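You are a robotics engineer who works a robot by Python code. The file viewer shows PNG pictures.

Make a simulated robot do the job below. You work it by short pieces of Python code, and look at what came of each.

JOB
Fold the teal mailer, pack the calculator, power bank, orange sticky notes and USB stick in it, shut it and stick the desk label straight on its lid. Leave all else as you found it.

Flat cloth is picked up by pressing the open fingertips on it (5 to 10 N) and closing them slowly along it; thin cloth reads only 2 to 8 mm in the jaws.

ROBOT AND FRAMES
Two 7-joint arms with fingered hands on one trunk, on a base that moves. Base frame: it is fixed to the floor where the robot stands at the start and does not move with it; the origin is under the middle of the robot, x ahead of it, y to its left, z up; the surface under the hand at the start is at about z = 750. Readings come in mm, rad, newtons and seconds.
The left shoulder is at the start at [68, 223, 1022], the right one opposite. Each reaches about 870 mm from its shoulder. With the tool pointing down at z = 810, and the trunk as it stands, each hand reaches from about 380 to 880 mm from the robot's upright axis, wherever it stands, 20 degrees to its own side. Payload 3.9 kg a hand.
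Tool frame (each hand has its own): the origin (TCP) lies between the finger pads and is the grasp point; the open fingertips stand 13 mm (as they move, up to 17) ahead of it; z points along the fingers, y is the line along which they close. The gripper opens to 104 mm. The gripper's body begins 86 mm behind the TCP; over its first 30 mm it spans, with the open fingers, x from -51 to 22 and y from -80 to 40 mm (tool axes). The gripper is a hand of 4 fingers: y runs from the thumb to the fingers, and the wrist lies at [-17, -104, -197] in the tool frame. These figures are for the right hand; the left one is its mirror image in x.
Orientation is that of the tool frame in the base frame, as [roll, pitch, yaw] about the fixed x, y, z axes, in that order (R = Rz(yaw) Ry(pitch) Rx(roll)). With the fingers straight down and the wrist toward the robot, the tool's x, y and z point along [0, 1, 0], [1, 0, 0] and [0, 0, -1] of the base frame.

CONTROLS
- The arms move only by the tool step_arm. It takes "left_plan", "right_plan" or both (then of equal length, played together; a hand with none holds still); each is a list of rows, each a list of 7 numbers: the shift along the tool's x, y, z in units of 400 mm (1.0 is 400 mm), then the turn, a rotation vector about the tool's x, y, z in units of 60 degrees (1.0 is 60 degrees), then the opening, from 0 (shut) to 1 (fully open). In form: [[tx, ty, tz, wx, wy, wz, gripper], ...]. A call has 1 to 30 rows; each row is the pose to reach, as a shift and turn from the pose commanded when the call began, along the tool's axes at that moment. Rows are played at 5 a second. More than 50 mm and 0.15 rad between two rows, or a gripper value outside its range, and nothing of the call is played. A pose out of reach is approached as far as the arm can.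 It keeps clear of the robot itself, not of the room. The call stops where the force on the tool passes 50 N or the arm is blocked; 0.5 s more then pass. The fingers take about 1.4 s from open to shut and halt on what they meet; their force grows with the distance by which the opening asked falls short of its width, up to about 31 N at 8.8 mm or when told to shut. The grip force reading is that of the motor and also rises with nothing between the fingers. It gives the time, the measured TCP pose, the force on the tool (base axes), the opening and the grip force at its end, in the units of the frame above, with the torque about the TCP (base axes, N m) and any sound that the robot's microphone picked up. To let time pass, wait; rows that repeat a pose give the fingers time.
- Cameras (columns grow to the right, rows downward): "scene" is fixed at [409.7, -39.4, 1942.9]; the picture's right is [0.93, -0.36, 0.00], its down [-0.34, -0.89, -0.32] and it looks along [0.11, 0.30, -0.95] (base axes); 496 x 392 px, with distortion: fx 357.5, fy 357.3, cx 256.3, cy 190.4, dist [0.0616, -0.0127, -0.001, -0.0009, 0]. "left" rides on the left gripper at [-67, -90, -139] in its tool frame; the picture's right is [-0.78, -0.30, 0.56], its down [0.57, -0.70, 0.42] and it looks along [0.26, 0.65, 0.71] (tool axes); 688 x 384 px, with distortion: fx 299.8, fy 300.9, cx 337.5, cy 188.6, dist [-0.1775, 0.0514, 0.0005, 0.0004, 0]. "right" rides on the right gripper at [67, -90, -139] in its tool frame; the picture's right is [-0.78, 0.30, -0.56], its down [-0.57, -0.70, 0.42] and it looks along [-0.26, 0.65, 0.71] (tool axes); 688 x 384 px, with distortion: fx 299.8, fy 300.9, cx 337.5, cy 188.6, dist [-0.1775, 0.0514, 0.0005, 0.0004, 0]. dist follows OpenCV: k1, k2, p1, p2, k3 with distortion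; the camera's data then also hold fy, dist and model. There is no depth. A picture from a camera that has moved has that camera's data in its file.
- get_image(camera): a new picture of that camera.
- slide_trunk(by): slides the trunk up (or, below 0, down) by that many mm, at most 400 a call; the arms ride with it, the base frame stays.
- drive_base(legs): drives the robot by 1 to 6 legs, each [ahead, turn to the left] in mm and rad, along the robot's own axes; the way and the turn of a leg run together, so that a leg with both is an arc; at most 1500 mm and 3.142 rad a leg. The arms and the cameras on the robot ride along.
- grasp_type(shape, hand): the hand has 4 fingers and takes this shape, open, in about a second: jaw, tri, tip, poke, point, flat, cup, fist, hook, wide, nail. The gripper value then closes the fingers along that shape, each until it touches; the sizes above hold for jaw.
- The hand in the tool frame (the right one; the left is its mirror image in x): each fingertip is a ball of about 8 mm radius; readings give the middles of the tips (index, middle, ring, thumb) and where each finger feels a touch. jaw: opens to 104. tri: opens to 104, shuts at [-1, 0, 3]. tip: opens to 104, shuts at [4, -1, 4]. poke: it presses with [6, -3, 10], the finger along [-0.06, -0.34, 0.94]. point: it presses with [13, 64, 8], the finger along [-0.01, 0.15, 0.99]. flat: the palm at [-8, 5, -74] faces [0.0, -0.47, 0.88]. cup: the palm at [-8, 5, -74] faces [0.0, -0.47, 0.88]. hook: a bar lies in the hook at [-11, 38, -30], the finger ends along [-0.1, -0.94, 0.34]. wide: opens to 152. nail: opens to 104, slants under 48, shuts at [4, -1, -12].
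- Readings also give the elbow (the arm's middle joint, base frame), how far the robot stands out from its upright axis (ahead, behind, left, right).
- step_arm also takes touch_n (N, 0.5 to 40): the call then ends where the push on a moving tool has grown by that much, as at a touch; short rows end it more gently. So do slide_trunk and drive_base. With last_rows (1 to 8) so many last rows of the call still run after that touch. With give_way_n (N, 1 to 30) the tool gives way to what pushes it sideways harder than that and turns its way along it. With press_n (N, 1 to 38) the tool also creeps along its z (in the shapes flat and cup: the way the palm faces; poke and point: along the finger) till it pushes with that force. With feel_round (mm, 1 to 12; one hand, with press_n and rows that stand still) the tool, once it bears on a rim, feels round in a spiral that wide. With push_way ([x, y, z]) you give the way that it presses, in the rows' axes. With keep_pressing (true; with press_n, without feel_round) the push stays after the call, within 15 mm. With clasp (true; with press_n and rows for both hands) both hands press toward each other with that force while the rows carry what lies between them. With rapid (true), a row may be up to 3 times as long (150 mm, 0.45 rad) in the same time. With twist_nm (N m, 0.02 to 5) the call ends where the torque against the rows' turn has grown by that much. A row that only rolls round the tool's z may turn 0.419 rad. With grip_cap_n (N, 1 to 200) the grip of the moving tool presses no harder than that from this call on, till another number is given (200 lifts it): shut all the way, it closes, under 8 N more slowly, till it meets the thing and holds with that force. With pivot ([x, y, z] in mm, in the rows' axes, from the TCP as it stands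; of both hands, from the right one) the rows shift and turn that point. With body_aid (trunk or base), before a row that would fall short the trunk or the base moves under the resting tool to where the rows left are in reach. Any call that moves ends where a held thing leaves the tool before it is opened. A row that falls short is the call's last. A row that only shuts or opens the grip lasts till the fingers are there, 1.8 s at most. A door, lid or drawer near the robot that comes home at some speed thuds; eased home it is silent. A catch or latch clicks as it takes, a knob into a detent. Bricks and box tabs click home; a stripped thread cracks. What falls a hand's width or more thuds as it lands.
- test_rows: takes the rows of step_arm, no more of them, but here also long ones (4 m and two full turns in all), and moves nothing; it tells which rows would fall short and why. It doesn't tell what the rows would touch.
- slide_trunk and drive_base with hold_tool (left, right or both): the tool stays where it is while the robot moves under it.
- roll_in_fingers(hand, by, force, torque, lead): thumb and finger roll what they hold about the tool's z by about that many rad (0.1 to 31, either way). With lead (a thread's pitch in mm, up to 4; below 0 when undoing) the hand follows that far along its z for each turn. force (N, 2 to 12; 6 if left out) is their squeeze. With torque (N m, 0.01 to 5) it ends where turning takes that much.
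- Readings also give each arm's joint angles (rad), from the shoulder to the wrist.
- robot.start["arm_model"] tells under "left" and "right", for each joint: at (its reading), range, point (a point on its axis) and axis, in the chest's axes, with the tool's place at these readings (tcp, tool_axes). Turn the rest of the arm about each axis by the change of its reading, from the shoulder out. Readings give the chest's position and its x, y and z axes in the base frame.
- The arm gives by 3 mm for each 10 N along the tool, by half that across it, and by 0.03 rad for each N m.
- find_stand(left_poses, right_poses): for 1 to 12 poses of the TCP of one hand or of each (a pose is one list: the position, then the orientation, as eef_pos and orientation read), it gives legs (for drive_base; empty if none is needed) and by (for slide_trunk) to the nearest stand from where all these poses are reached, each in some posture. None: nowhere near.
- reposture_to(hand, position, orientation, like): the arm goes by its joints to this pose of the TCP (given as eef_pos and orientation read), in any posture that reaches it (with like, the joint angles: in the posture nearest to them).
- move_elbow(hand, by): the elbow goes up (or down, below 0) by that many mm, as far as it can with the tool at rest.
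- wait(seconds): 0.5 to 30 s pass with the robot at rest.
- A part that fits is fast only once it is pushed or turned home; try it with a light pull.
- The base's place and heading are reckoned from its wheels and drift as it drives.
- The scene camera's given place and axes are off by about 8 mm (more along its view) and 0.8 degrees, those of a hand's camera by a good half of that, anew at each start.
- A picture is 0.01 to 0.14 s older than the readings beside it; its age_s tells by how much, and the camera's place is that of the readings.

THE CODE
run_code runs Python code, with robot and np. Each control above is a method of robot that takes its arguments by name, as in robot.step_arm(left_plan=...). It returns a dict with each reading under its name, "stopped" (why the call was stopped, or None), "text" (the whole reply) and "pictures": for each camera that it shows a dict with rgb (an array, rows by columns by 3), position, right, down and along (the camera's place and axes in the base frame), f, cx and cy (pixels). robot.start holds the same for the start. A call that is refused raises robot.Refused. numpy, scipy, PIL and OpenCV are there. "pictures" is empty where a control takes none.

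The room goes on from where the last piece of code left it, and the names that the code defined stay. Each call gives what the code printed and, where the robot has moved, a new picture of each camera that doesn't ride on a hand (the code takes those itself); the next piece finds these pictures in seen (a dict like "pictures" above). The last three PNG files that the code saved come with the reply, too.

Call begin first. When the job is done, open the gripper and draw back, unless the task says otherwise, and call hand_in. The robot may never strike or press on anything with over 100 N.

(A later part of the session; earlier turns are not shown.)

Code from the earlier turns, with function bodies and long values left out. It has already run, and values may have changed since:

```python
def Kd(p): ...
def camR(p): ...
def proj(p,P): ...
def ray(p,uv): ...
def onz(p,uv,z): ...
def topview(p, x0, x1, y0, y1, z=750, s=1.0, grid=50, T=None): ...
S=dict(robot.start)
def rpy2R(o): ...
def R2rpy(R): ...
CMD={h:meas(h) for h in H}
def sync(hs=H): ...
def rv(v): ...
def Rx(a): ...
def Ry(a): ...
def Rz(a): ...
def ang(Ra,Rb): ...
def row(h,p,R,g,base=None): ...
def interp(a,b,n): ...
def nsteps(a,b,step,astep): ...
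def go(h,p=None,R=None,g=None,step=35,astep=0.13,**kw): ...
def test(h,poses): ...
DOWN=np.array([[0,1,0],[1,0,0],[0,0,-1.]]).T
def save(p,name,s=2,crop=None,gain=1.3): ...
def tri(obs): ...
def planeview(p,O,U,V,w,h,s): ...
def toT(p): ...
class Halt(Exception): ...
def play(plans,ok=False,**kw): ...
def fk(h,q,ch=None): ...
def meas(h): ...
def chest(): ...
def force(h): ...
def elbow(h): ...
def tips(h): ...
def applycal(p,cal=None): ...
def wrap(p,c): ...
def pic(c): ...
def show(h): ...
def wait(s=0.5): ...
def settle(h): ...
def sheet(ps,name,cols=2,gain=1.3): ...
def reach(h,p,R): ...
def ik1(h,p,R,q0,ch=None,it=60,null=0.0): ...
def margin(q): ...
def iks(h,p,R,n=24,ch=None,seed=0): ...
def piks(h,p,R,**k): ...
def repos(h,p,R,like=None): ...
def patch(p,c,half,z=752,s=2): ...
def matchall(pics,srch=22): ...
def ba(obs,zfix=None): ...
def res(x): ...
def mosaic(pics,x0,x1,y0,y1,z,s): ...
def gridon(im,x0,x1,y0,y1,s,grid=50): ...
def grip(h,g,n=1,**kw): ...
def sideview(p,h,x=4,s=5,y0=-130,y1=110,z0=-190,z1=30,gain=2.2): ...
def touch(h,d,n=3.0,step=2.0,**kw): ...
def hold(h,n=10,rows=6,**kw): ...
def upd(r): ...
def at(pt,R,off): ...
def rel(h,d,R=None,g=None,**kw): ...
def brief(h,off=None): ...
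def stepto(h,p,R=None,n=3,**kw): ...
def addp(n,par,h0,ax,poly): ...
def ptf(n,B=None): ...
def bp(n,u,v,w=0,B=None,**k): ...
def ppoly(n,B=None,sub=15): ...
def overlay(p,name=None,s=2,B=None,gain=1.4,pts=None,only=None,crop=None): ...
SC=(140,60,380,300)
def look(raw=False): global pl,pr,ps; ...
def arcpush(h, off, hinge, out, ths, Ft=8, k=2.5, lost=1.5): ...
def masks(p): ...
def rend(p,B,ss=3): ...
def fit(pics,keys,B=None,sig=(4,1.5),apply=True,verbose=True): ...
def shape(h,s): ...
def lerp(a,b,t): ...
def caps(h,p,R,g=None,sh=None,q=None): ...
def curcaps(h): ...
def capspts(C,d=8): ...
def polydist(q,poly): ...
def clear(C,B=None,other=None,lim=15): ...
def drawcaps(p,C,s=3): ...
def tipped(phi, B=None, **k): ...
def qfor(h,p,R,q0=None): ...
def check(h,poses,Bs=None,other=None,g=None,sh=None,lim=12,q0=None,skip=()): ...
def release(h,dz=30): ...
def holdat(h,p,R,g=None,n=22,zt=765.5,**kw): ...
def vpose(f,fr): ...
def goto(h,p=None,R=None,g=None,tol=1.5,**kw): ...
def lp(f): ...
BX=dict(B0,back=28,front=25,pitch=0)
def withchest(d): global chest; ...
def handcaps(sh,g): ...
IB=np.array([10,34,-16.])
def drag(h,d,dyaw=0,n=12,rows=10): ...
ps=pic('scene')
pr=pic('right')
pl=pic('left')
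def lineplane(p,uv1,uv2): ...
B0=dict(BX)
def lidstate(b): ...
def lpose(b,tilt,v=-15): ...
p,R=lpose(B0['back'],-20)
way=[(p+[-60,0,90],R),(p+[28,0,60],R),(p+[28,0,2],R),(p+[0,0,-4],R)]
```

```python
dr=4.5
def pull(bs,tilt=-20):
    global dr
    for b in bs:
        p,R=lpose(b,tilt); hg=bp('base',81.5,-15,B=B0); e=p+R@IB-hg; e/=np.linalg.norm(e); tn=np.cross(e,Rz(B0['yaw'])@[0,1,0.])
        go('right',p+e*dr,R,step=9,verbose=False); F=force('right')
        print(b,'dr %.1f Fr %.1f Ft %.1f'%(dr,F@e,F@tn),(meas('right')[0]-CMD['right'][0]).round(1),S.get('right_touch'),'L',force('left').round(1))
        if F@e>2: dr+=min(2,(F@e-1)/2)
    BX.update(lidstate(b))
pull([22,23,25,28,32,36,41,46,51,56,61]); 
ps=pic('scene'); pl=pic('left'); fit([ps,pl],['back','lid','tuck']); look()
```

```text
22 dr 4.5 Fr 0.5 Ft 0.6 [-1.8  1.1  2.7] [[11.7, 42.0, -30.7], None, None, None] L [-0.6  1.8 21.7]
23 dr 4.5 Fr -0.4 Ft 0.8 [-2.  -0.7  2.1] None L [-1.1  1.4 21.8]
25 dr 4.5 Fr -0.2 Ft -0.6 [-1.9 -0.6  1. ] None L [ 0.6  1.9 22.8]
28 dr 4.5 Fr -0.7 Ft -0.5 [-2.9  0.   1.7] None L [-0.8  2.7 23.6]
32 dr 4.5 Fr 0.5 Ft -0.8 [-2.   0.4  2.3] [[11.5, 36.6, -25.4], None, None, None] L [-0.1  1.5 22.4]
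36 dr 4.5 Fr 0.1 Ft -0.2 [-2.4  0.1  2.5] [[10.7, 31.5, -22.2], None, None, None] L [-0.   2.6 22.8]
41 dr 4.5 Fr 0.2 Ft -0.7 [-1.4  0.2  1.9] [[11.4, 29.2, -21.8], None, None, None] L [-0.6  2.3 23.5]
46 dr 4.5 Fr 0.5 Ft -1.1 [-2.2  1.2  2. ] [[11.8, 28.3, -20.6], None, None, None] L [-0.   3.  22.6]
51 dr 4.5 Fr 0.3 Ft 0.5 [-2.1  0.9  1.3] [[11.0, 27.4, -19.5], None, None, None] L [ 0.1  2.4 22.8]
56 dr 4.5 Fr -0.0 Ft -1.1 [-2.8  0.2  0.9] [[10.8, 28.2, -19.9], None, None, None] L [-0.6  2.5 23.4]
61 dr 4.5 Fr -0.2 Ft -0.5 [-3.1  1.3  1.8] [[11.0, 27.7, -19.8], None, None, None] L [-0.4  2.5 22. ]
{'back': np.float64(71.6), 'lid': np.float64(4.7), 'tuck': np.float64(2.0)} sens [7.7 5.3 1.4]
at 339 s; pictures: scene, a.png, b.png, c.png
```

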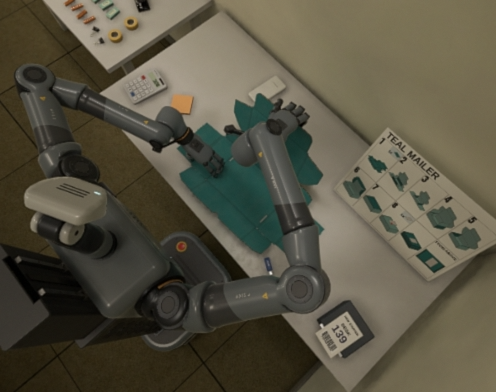

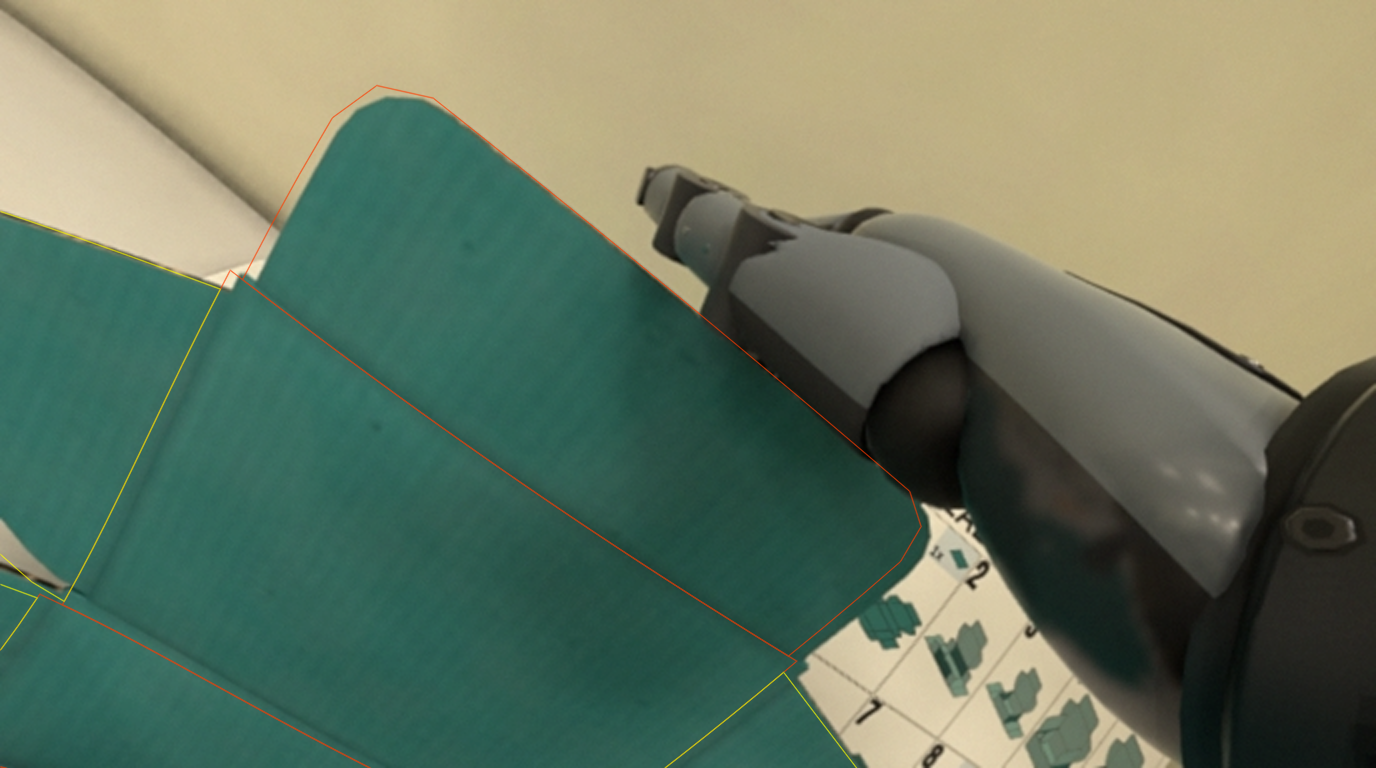

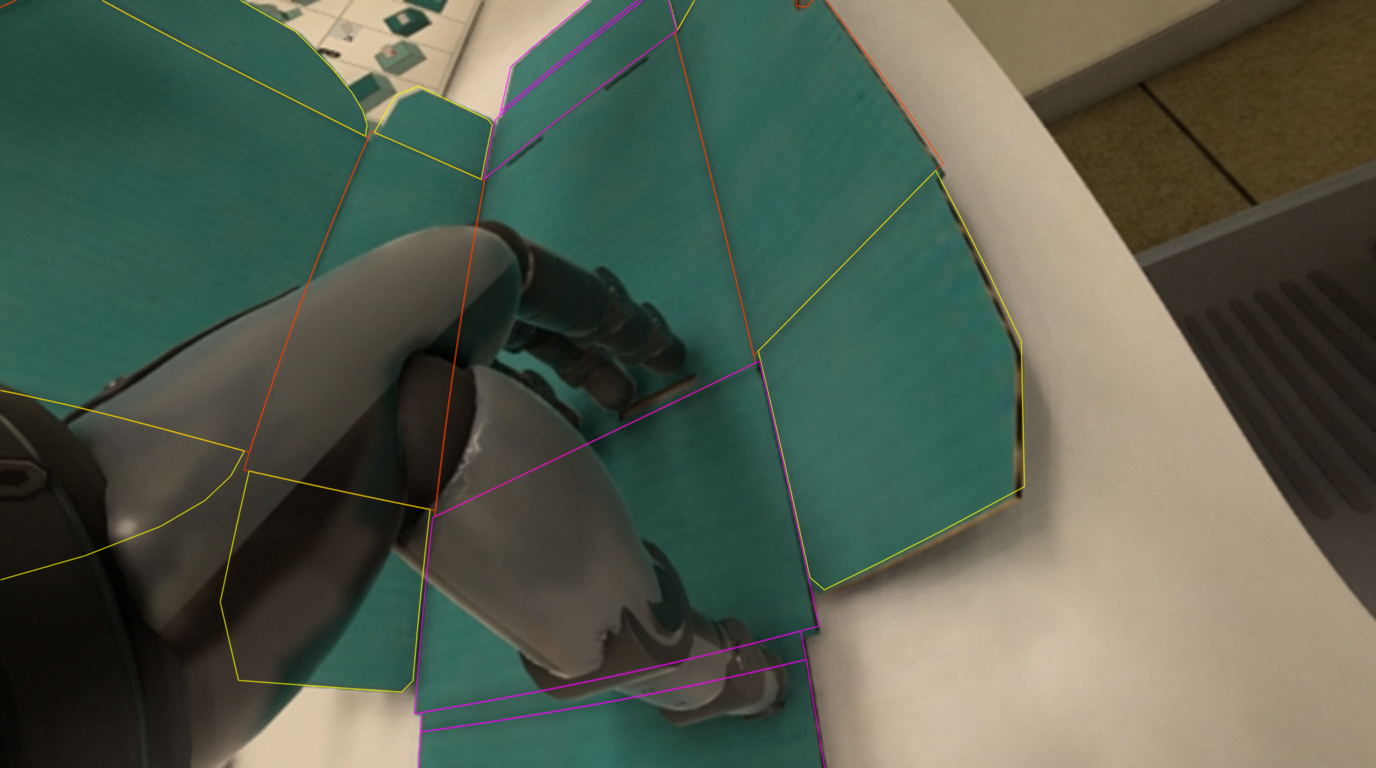

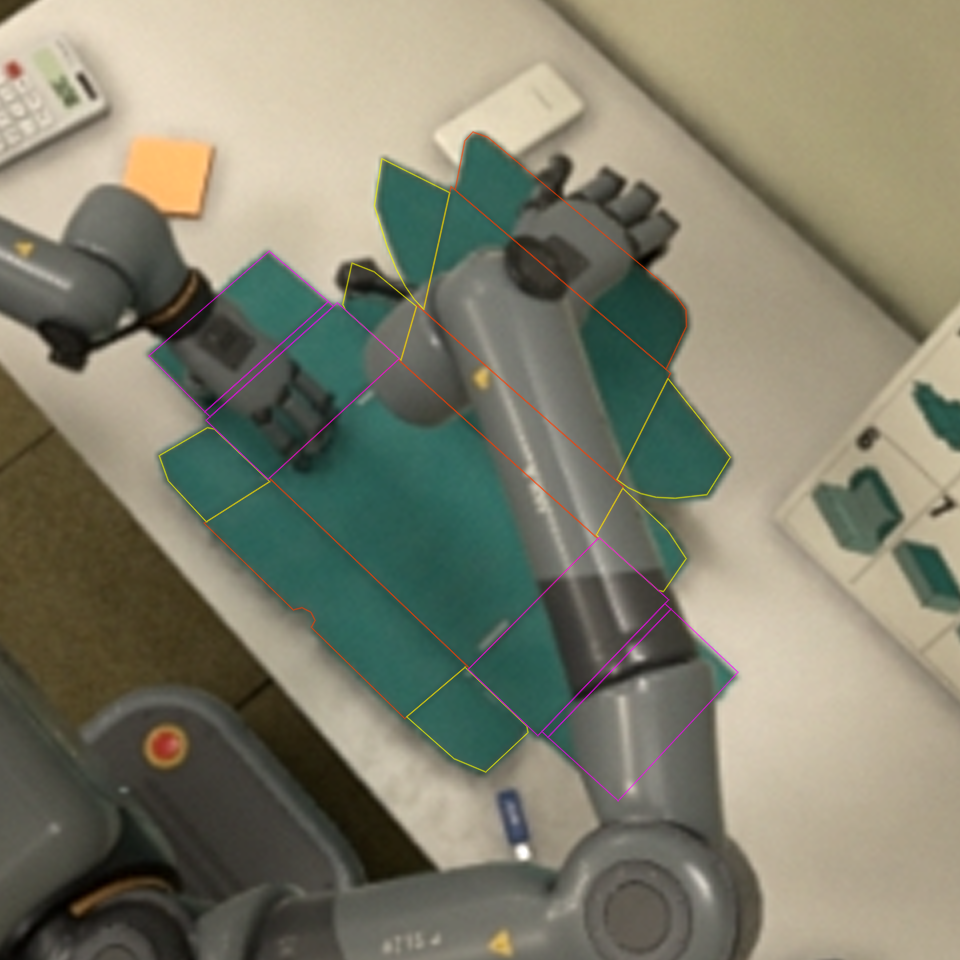

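```python
r=upd(robot.drive_base(legs=[[-85,0]],hold_tool='both')); print(r['stopped'],S['robot x, y, heading']); sync(); show('left'); show('right')
hold('left',22)
ps=pic('scene'); pl=pic('left'); fit([ps,pl],['x','y','yaw','back','lid']); B0=dict(BX)
def lidstate(b): return dict(B0,back=b)
dr=3
seq=[72,80,90,100,108,114]
check('right',[lpose(b,-18) for b in seq],[lidstate(b) for b in seq],curcaps('left'),lim=20)
print(meas('right')[0], lpose(BX['back'],-20)[0]); print(clear(curcaps('left'),lidstate(114)))
print(test('right',[lpose(b,-18) for b in seq]).split('\n')[0])
```

```text
None [20.5, 174.7, 0.373]
left t 343.2 pos [565.6 313.5 764.6] err [0. 0. 0.] aerr 0.000 F [-0.2  0.3 23. ] w 87.1 gf 0.1 elb [ 290.  637. 1058.]
right t 343.2 pos [ 770.7  137.3 1020.6] err [0. 0. 0.] aerr 0.000 F [ 0.7  0.5 -1.3] w 39.7 gf 0.0 elb [ 420. -178. 1180.]
left t 344.7 pos [565.9 312.9 764.7] err [0. 0. 0.] aerr 0.000 F [ 1.6  0.  20.5] w 89.5 gf 0.0 elb [ 291.  637. 1061.]
  touch [None, [8.5, 57.5, 12.0], None, [-4.2, -58.6, 9.7]]
{'x': np.float64(631.5), 'y': np.float64(153.3), 'yaw': np.float64(3.9), 'back': np.float64(70.0), 'lid': np.float64(6.8)} sens [6.  3.4 5.1 7.6 5.3]
0 [ 764.  136. 1019.] ik 0 m 0.87 [(0, 'index2', 'tuck'), (0, 'ring2', 'tuck'), (7, 'middle2', 'tuck'), (7, 'thumb2', 'tuck'), (11, 'thumb1', 'tuck'), (15, 'index1', 'tuck'), (16, 'ring1', 'tuck')]
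1 [ 723.  133. 1027.] ik 0 m 0.86 [(0, 'index2', 'tuck'), (0, 'ring2', 'tuck'), (7, 'middle2', 'tuck'), (9, 'thumb2', 'tuck'), (12, 'thumb1', 'tuck'), (17, 'index1', 'tuck'), (18, 'ring1', 'tuck')]
2 [ 670.  130. 1028.] ik 0 m 0.66 [(0, 'index2', 'tuck'), (0, 'ring2', 'tuck'), (6, 'middle2', 'tuck'), (11, 'thumb2', 'tuck'), (13, 'thumb1', 'tuck'), (18, 'index1', 'tuck'), (19, 'ring1', 'tuck')]
3 [ 618.  126. 1020.] ik 0 m 0.46 [(0, 'index2', 'tuck'), (0, 'ring2', 'tuck'), (5, 'middle2', 'tuck'), (13, 'thumb2', 'tuck'), (15, 'thumb1', 'tuck'), (19, 'index1', 'tuck'), (20, 'ring1', 'tuck')]
4 [ 578.  124. 1008.] ik 0 m 0.32 [(-1, 'ring2', 'tuck'), (0, 'index2', 'tuck'), (4, 'middle2', 'tuck'), (16, 'thumb2', 'tuck'), (17, 'thumb1', 'tuck'), (19, 'index1', 'tuck'), (20, 'ring1', 'tuck')]
5 [549. 122. 995.] ik 0 m 0.22 [(-1, 'ring2', 'tuck'), (0, 'index2', 'tuck'), (3, 'middle2', 'tuck'), (17, 'thumb2', 'tuck'), (18, 'thumb1', 'tuck'), (19, 'index1', 'tuck'), (19, 'ring1', 'tuck')]
[ 770.617  137.107 1020.8  ] [ 775.029  136.976 1014.953]
[(-1, 'index2', 'base'), (-1, 'thumb2', 'innerL'), (0, 'middle2', 'base'), (0, 'thumb2', 'stripL'), (2, 'index2', 'table'), (2, 'middle2', 'table'), (2, 'thumb2', 'table'), (4, 'ring2', 'base'), (4, 'thumb2', 'sideL'), (6, 'ring2', 'sideL'), (6, 'ring2', 'table'), (7, 'middle2', 'sideL'), (11, 'index2', 'sideL'), (12, 'index1', 'base'), (12, 'middle1', 'base'), (15, 'index1', 'table'), (15, 'middle1', 'table')]
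every row is in reach
at 345 s; pictures: scene
```

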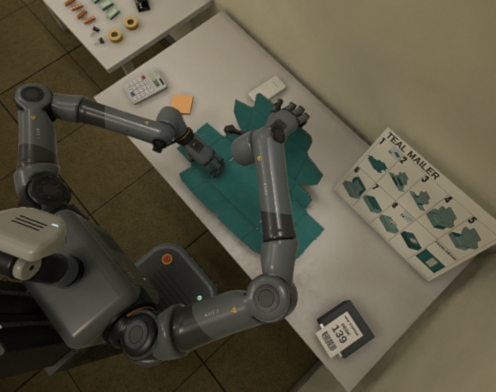

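```python
pull([74,80,86,92,98,103,108],-18)
ps=pic('scene'); pl=pic('left'); Bm=fit([ps,pl],['back','lid'],apply=False); overlay(pl,'a.png',B=Bm)
pull([100,92,86,80,74],-18)
ps=pic('scene'); pl=pic('left'); BX.update(back=85,lid=2); Bm=fit([ps,pl],['back','lid','tuck']); overlay(pl,'b.png'); overlay(ps,'c.png',s=4,crop=SC)
```

```text
74 dr 3.0 Fr -0.2 Ft -1.0 [-0.2  1.8 -0.7] [[11.4, 27.3, -19.6], None, None, None] L [ 2.1  0.2 22.9]
80 dr 3.0 Fr -0.1 Ft -1.0 [ 0.3  2.9 -1.2] [[11.6, 27.4, -19.2], None, None, None] L [ 1.3  0.6 22.5]
86 dr 3.0 Fr 0.5 Ft -0.7 [ 0.8  0.9 -1.9] [[11.0, 26.9, -16.4], None, None, None] L [ 0.4 -0.  23. ]
92 dr 3.0 Fr 1.4 Ft -1.1 [0.7 2.2 0.1] [[11.1, 27.0, -17.8], None, None, None] L [-0.2  0.5 22.8]
98 dr 3.0 Fr -0.2 Ft -1.0 [ 3.   0.7 -1.5] [None, None, [-32.3, 25.4, -14.9], None] L [ 0.4  1.  22.7]
103 dr 3.0 Fr -0.7 Ft -0.9 [ 0.6  1.  -1. ] [None, None, [-31.9, 24.6, -15.1], None] L [ 2.6 -0.4 20.6]
108 dr 3.0 Fr -0.2 Ft -0.1 [ 1.7  2.8 -1.7] [None, None, [-31.6, 24.7, -14.5], None] L [ 1.  -0.2 22.7]
{'back': np.float64(105.8), 'lid': np.float64(31.4)} sens [2.9 0.6]
100 dr 3.0 Fr 1.8 Ft 0.3 [ 1.   1.3 -1. ] None L [ 1.1 -0.2 22. ]
92 dr 3.0 Fr -0.2 Ft -0.7 [-0.1  0.3 -0.7] None L [ 1.  -0.2 21.6]
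86 dr 3.0 Fr 0.0 Ft -0.0 [ 0.3  1.9 -1. ] None L [ 0.8  0.1 21.7]
80 dr 3.0 Fr -0.4 Ft -1.2 [0.8 1.6 0.2] None L [ 0.2  0.6 22.3]
74 dr 3.0 Fr -0.1 Ft -0.4 [ 0.9  1.6 -0.8] None L [ 0.6  0.8 22.1]
{'back': np.float64(78.4), 'lid': np.float64(-0.7), 'tuck': np.float64(2.3)} sens [7.9 5.4 1.5]
at 360 s; pictures: scene, a.png, b.png, c.png
```

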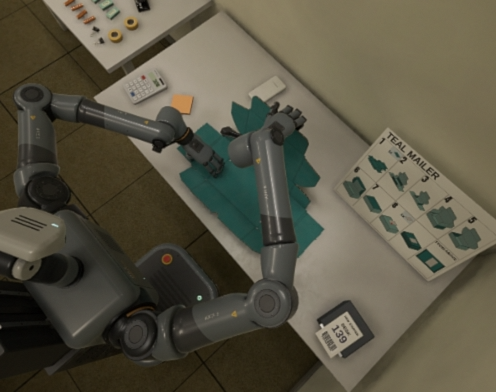

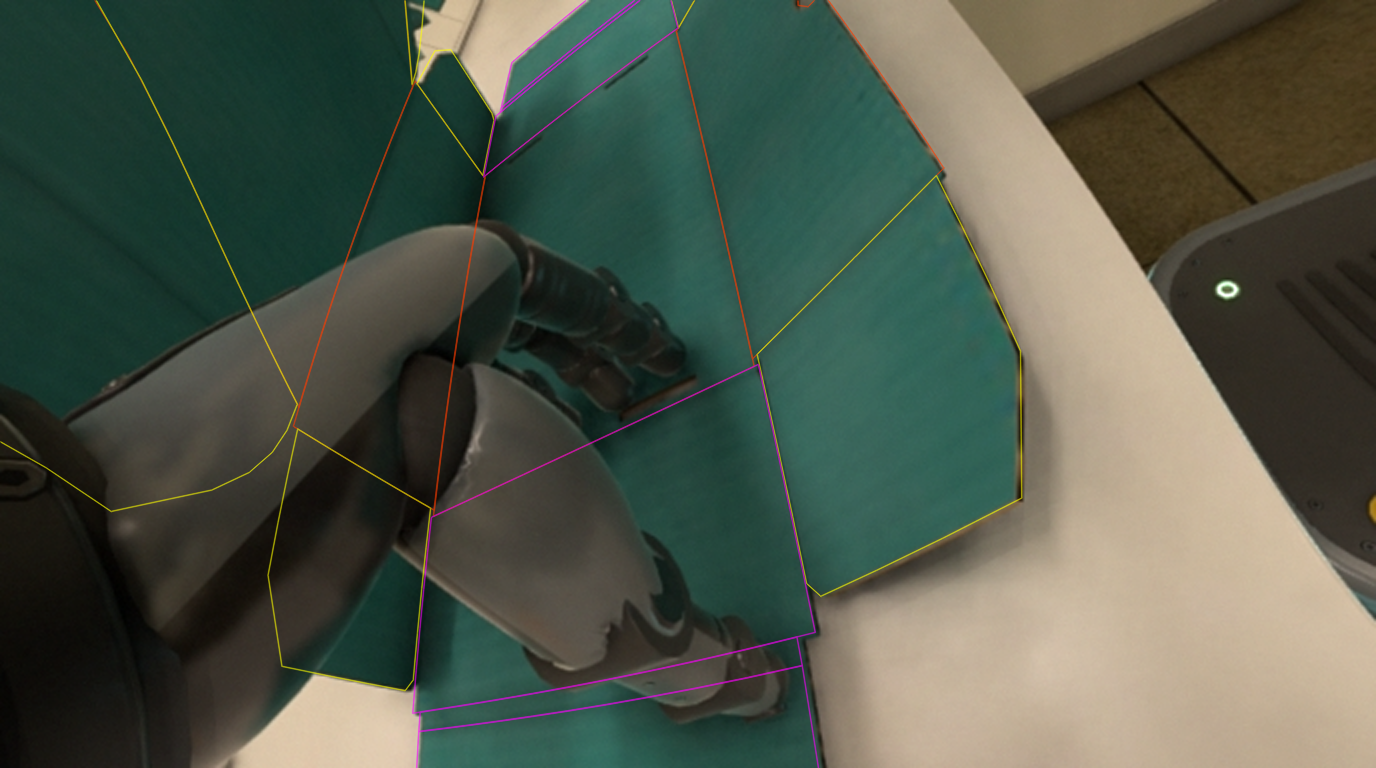

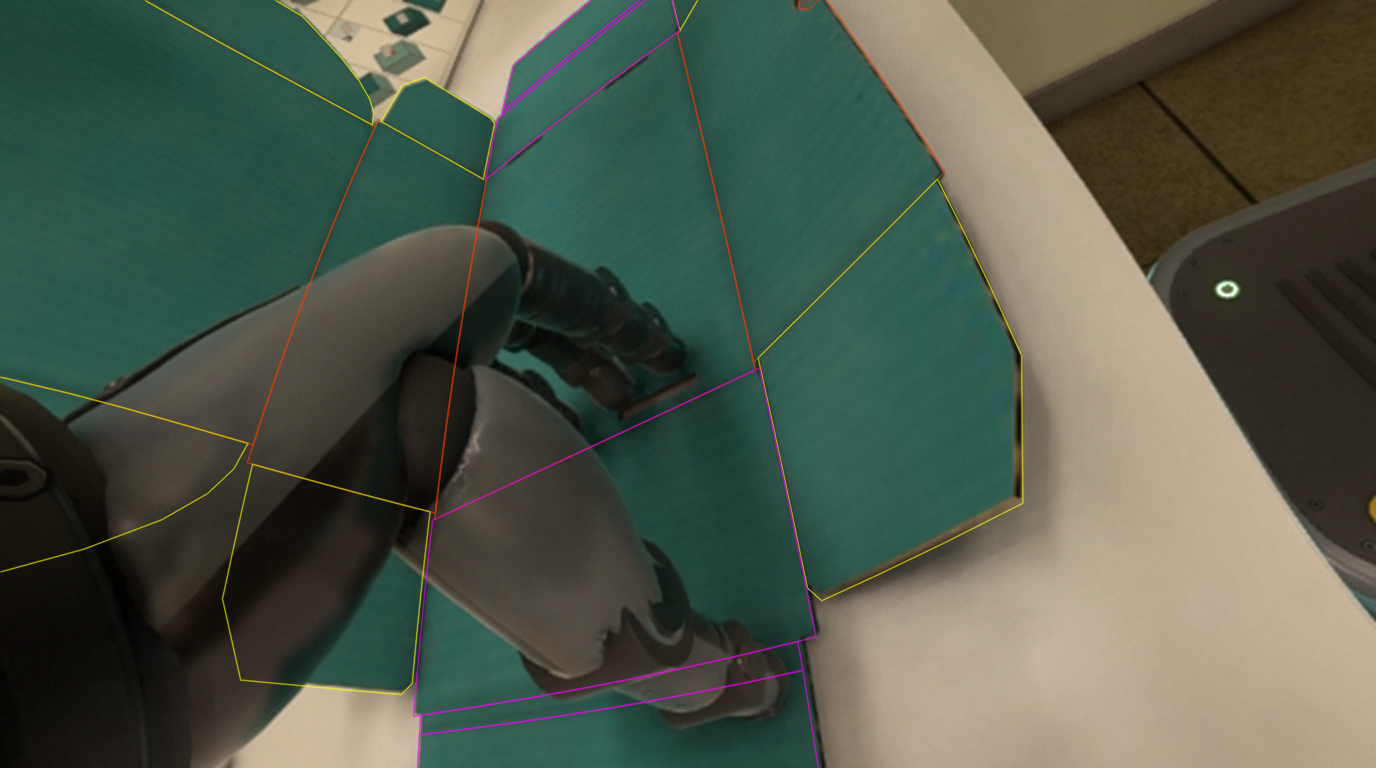

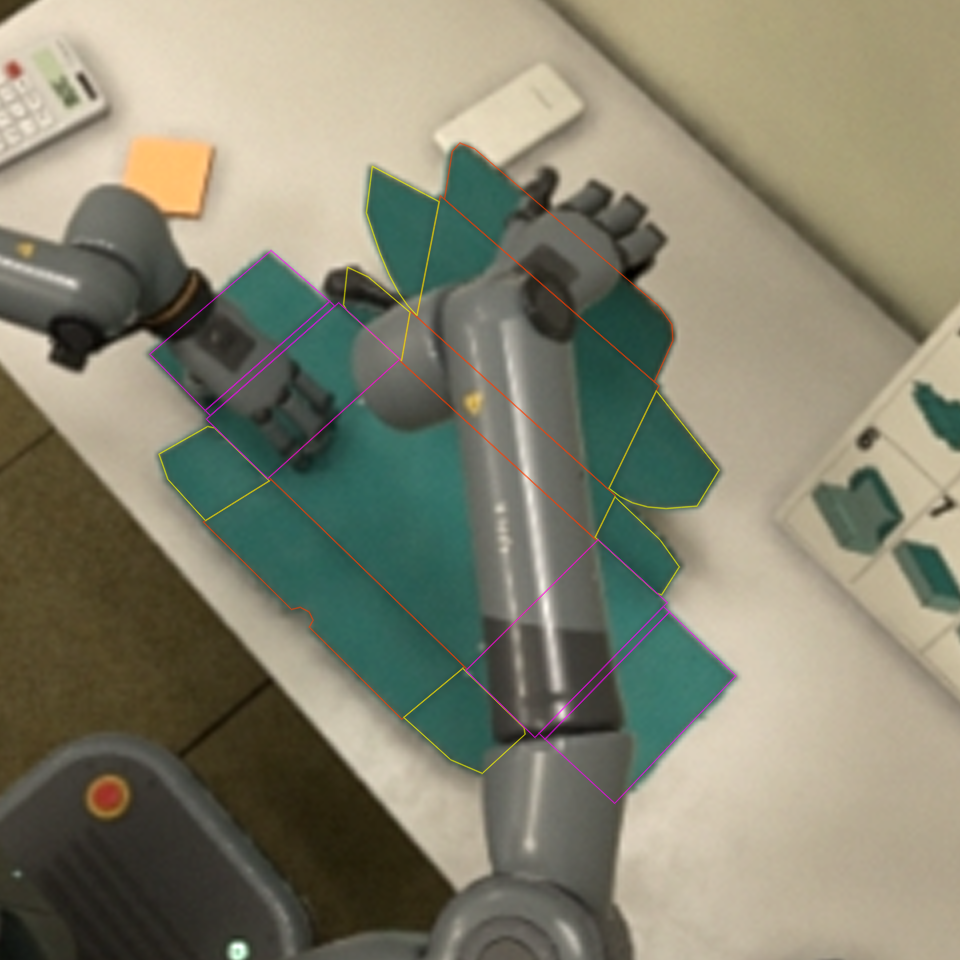

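```python
pull([68,62,56],-18)
ps=pic('scene'); pl=pic('left'); BX.update(back=75,lid=0,tuck=0); Bm=fit([ps,pl],['back','lid','tuck'])
```

```text
68 dr 3.0 Fr -0.2 Ft -0.7 [ 1.1  0.5 -1. ] None L [ 0.9  1.  21.7]
62 dr 3.0 Fr -0.6 Ft -0.5 [ 1.4  0.6 -1.2] None L [ 1.3 -1.  21.3]
56 dr 3.0 Fr 1.0 Ft 0.0 [ 1.9 -0.  -0.6] [None, None, None, [33.8, 5.2, -58.3]] L [ 1.1 -0.6 21.3]
{'back': np.float64(67.8), 'lid': np.float64(-0.6), 'tuck': np.float64(1.8)} sens [10.3  7.4  1.2]
at 366 s; pictures: scene
```

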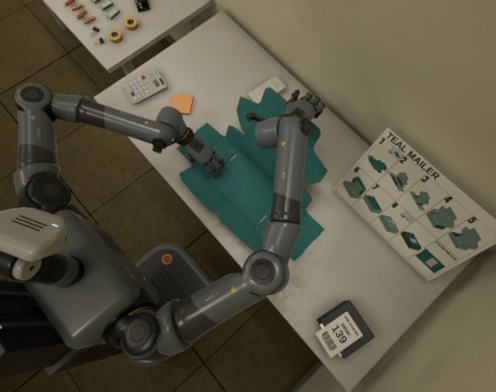

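```python
for b in (60,64,68):
    pull([b],-18); wait(0.5); print(S.get('right_touch'))
    ps=pic('scene'); pl=pic('left'); BX.update(back=72,lid=0,tuck=1.5); Bm=fit([ps,pl],['back','lid'])
```

```text
60 dr 3.0 Fr 0.2 Ft 0.1 [ 0.9  1.5 -0.3] None L [ 0.4 -0.6 22.5]
None
{'back': np.float64(69.8), 'lid': np.float64(-0.7)} sens [10.2  7.3]
64 dr 3.0 Fr 0.2 Ft -0.2 [ 0.5 -1.2 -2.7] None L [ 0.7  0.8 22.7]
None
{'back': np.float64(70.8), 'lid': np.float64(-2.3)} sens [10.1  7.3]
68 dr 3.0 Fr -0.4 Ft -0.1 [ 1.5  0.4 -1.7] None L [ 0.7  0.5 22.3]
None
{'back': np.float64(72.9), 'lid': np.float64(-1.2)} sens [8.7 6.2]
at 373 s; pictures: scene
```

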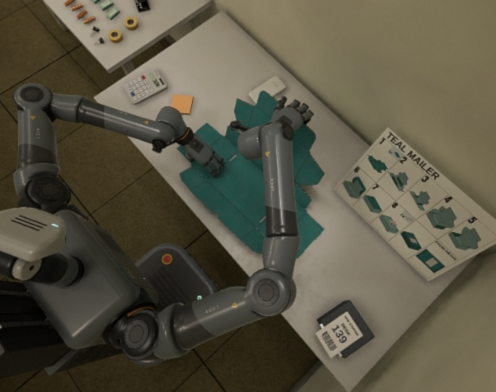

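```python
print([c for c in clear(curcaps('left'),lidstate(124)) if c[2][:3] in('dus','lid','ear','tuc','bac')])
seq=[90,108,116,124]
check('right',[lpose(b,-10) for b in seq],[lidstate(b) for b in seq],curcaps('left'),lim=20)
print(test('right',[lpose(b,-10) for b in seq]).split('\n')[0])
```

```text
[(5, 'palm', 'dustL'), (11, 'flange', 'dustL'), (12, 'ring0', 'dustL')]
0 [ 667.  130. 1032.] ik 0 m 0.77 [(0, 'index2', 'tuck'), (0, 'ring2', 'tuck'), (5, 'middle2', 'tuck'), (13, 'thumb2', 'tuck'), (14, 'thumb1', 'tuck'), (19, 'index1', 'tuck'), (20, 'ring1', 'tuck')]
1 [ 575.  123. 1012.] ik 0 m 0.42 [(-1, 'ring2', 'tuck'), (0, 'index2', 'tuck'), (3, 'middle2', 'tuck'), (18, 'thumb1', 'tuck'), (18, 'thumb2', 'tuck'), (19, 'index1', 'tuck'), (19, 'ring1', 'tuck')]
2 [537. 121. 994.] ik 0 m 0.28 [(-1, 'ring2', 'tuck'), (0, 'index2', 'tuck'), (2, 'middle2', 'tuck'), (19, 'index1', 'tuck'), (19, 'ring1', 'tuck')]
3 [502. 118. 971.] ik 0 m 0.16 [(-1, 'ring2', 'tuck'), (0, 'index2', 'tuck'), (1, 'middle2', 'tuck'), (18, 'index1', 'tuck'), (18, 'middle1', 'tuck'), (18, 'ring1', 'tuck')]
every row is in reach
at 375 s; pictures: scene
```

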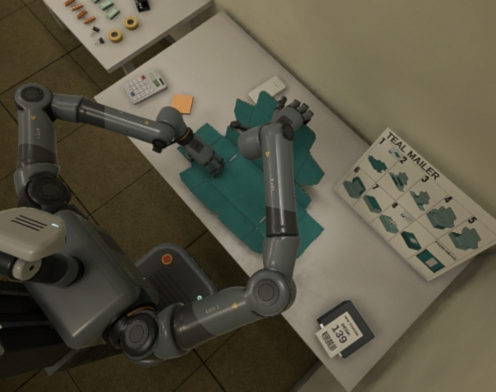

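```python
pull([76,86,96,104,110,115,119,123],-10)
ps=pic('scene'); pl=pic('left'); Bm=fit([ps,pl],['back'],apply=False); overlay(pl,'a.png',B=Bm)
pull([112,100,90,82,76],-10); wait(0.5)
ps=pic('scene'); pl=pic('left'); BX.update(back=85,lid=0,tuck=1); Bm=fit([ps,pl],['back','lid']); overlay(pl,'b.png'); overlay(ps,'c.png',s=4,crop=SC)
```

```text
76 dr 3.0 Fr -0.2 Ft -0.2 [ 0.4  1.9 -1.2] None L [-0.1  0.8 21.4]
86 dr 3.0 Fr 0.1 Ft -0.9 [-0.2 -1.3 -0.5] None L [ 0.3  1.1 22.3]
96 dr 3.0 Fr 0.3 Ft -0.3 [-0.7  0.8 -1. ] [None, None, [-32.5, 25.5, -13.9], None] L [-0.7  0.6 22.3]
104 dr 3.0 Fr -0.7 Ft -1.6 [ 0.9  2.6 -1. ] None L [ 0.6  0.1 21.5]
110 dr 3.0 Fr 0.2 Ft -0.8 [ 0.6  0.4 -1.2] [None, None, [-32.1, 25.4, -14.2], None] L [ 0.9 -0.  21.9]
115 dr 3.0 Fr -0.5 Ft -0.7 [-0.7 -0.2 -1.6] [None, None, [-33.8, 26.2, -9.5], None] L [ 0.8 -1.4 22.4]
119 dr 3.0 Fr 0.1 Ft -0.6 [0.5 0.9 0.2] [None, None, [-35.9, 25.9, -7.6], None] L [ 0.4 -0.8 22.2]
123 dr 3.0 Fr -0.6 Ft -0.8 [ 1.4  1.5 -0.1] [None, None, [-36.8, 26.6, -8.1], None] L [ 1.1 -1.  21.6]
{'back': np.float64(122.4)} sens [2.9]
112 dr 3.0 Fr 0.3 Ft 0.3 [ 0.2  0.9 -0.6] None L [ 1.  -0.6 21.7]
100 dr 3.0 Fr -0.3 Ft -1.0 [ 1.3  0.1 -0.8] None L [ 0.4  0.3 22.6]
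90 dr 3.0 Fr 0.6 Ft -0.2 [ 0.5 -0.  -0.5] None L [ 0.8  0.4 22.5]
82 dr 3.0 Fr -0.3 Ft -0.5 [ 0.2  0.8 -0.4] None L [ 0.7  0.9 21.4]
76 dr 3.0 Fr -1.2 Ft 0.4 [ 1.   2.  -1.3] None L [ 0.6 -0.  23. ]
{'back': np.float64(90.9), 'lid': np.float64(16.5)} sens [5.2 3.6]
at 397 s; pictures: scene, a.png, b.png, c.png
```

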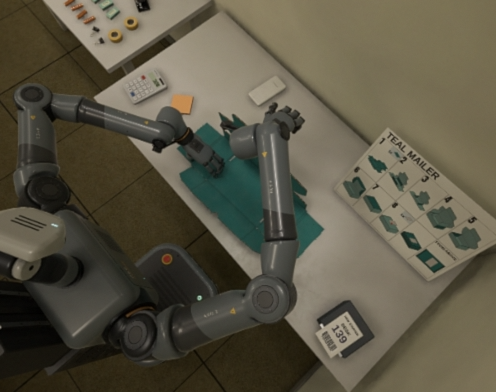

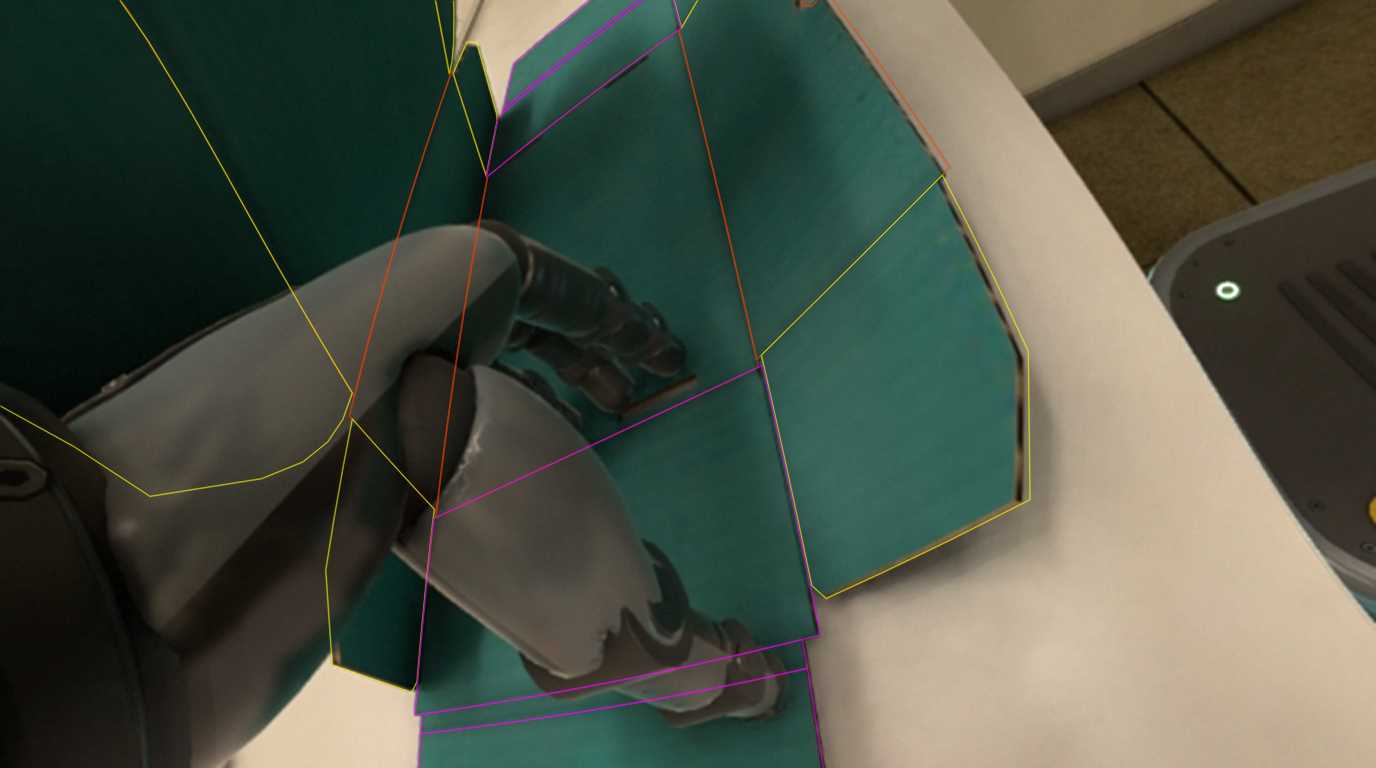

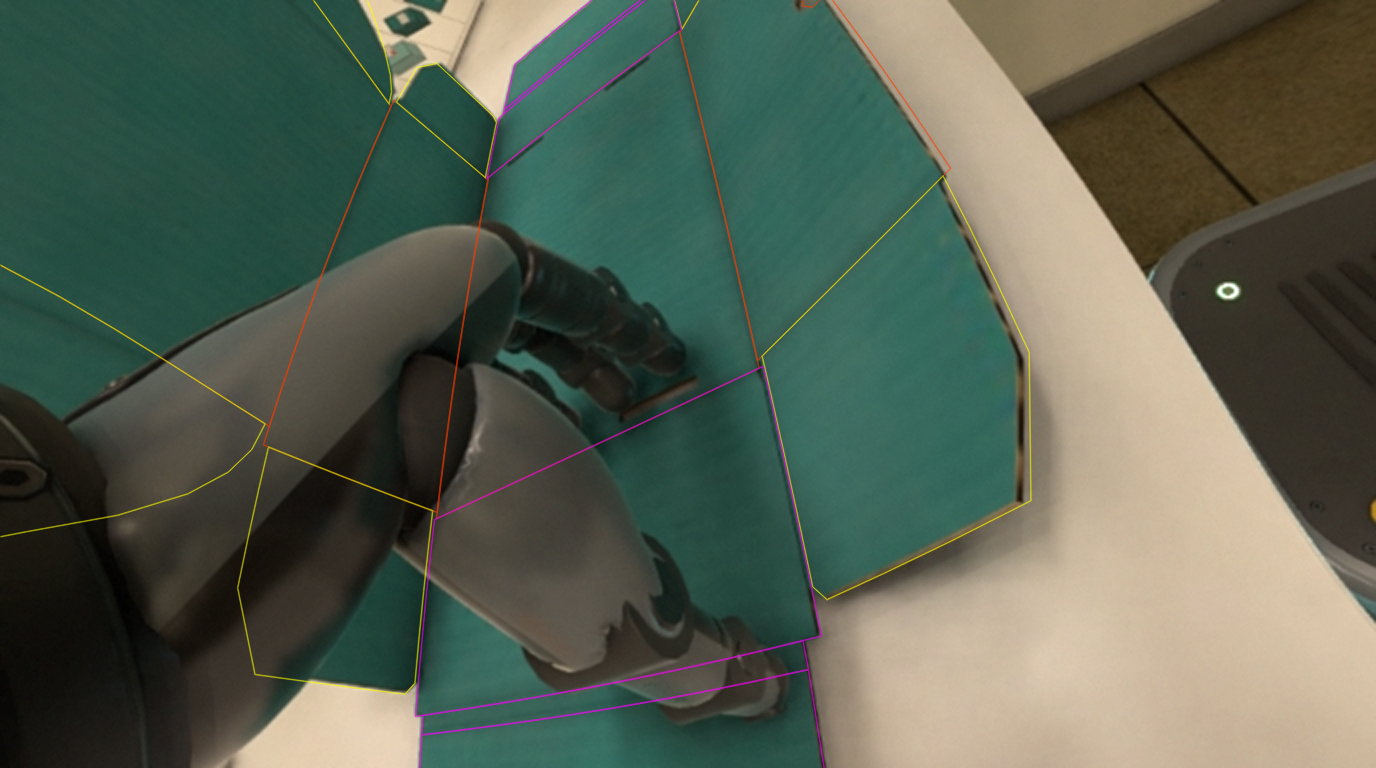

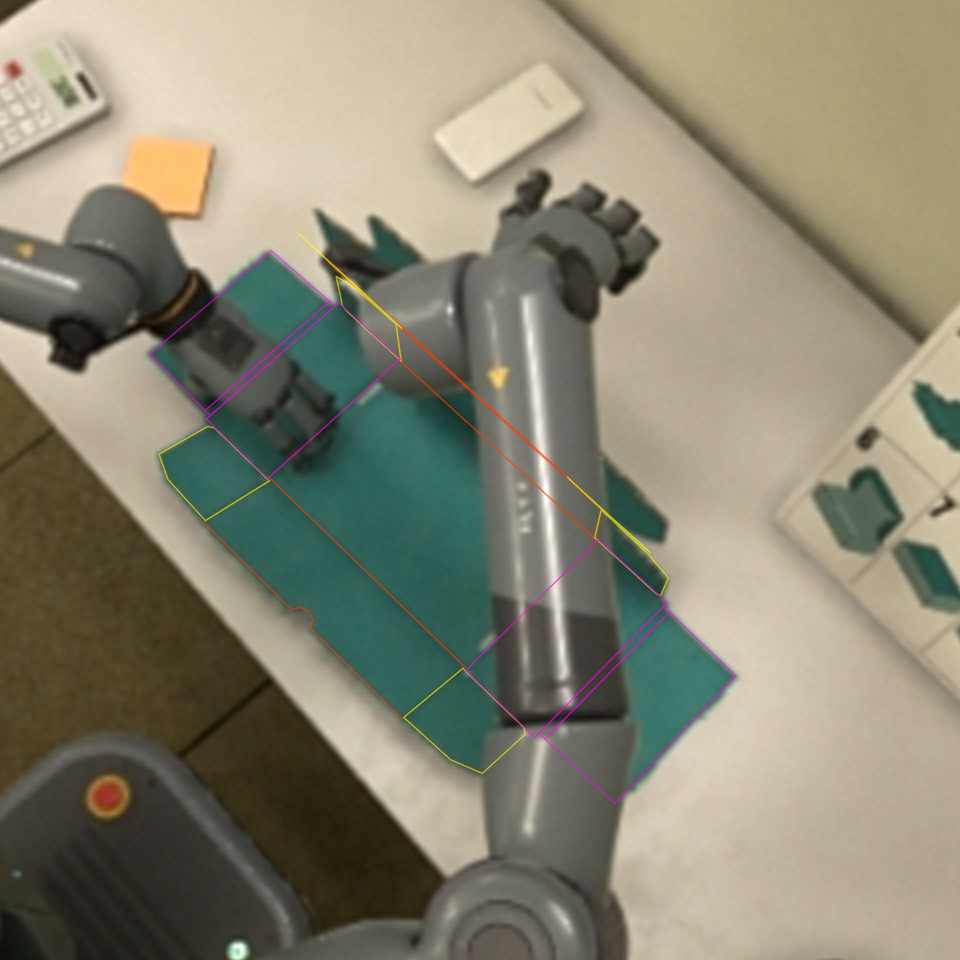

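```python
goto('right',CMD['right'][0]+[0,0,55]); goto('right',[560,-40,1080],Rz(10)@Ry(-10)@DOWN); goto('right',[600,-130,930],Rz(45)@Ry(-10)@DOWN)
BX.update(back=89,lid=3,tuck=1)
look(); fit([ps,pl,pr],['x','y','yaw','back','lid','tuck','front'],sig=(2.5,1.2)); look()
```

```text
resync right [ 3.2  4.1 -2.4] 0.002
right t 400.4 pos [ 739.7  133.4 1086.4] err [-0.9 -1.1  1. ] aerr 0.001 F [-0.1 -0.6 -1.2] w 40.0 gf 0.2 elb [ 413. -173. 1200.]
resync right [-1.  -3.5  0.5] 0.002
right t 404.6 pos [ 558.2  -39.  1081.6] err [-1.8  1.   1.6] aerr 0.002 F [-0.5  0.4  1.2] w 40.0 gf 0.2 elb [ 212. -333. 1186.]
resync right [-24.8  55.5  93.7] 0.381
right t 408.0 pos [ 575.3  -74.7 1023.6] err [-24.7  55.3  93.6] aerr 0.381 F [-0.3 -0.1 -0.4] w 40.0 gf 0.1 elb [ 175. -337. 1178.]
{'x': np.float64(632.3), 'y': np.float64(152.3), 'yaw': np.float64(3.9), 'back': np.float64(93.6), 'lid': np.float64(1.0), 'tuck': np.float64(1.6), 'front': np.float64(26.1)} sens [ 7.1  5.3  6.  14.4 10.6  3.4  4.7]
at 408 s; pictures: scene, a.png, b.png, c.png
```

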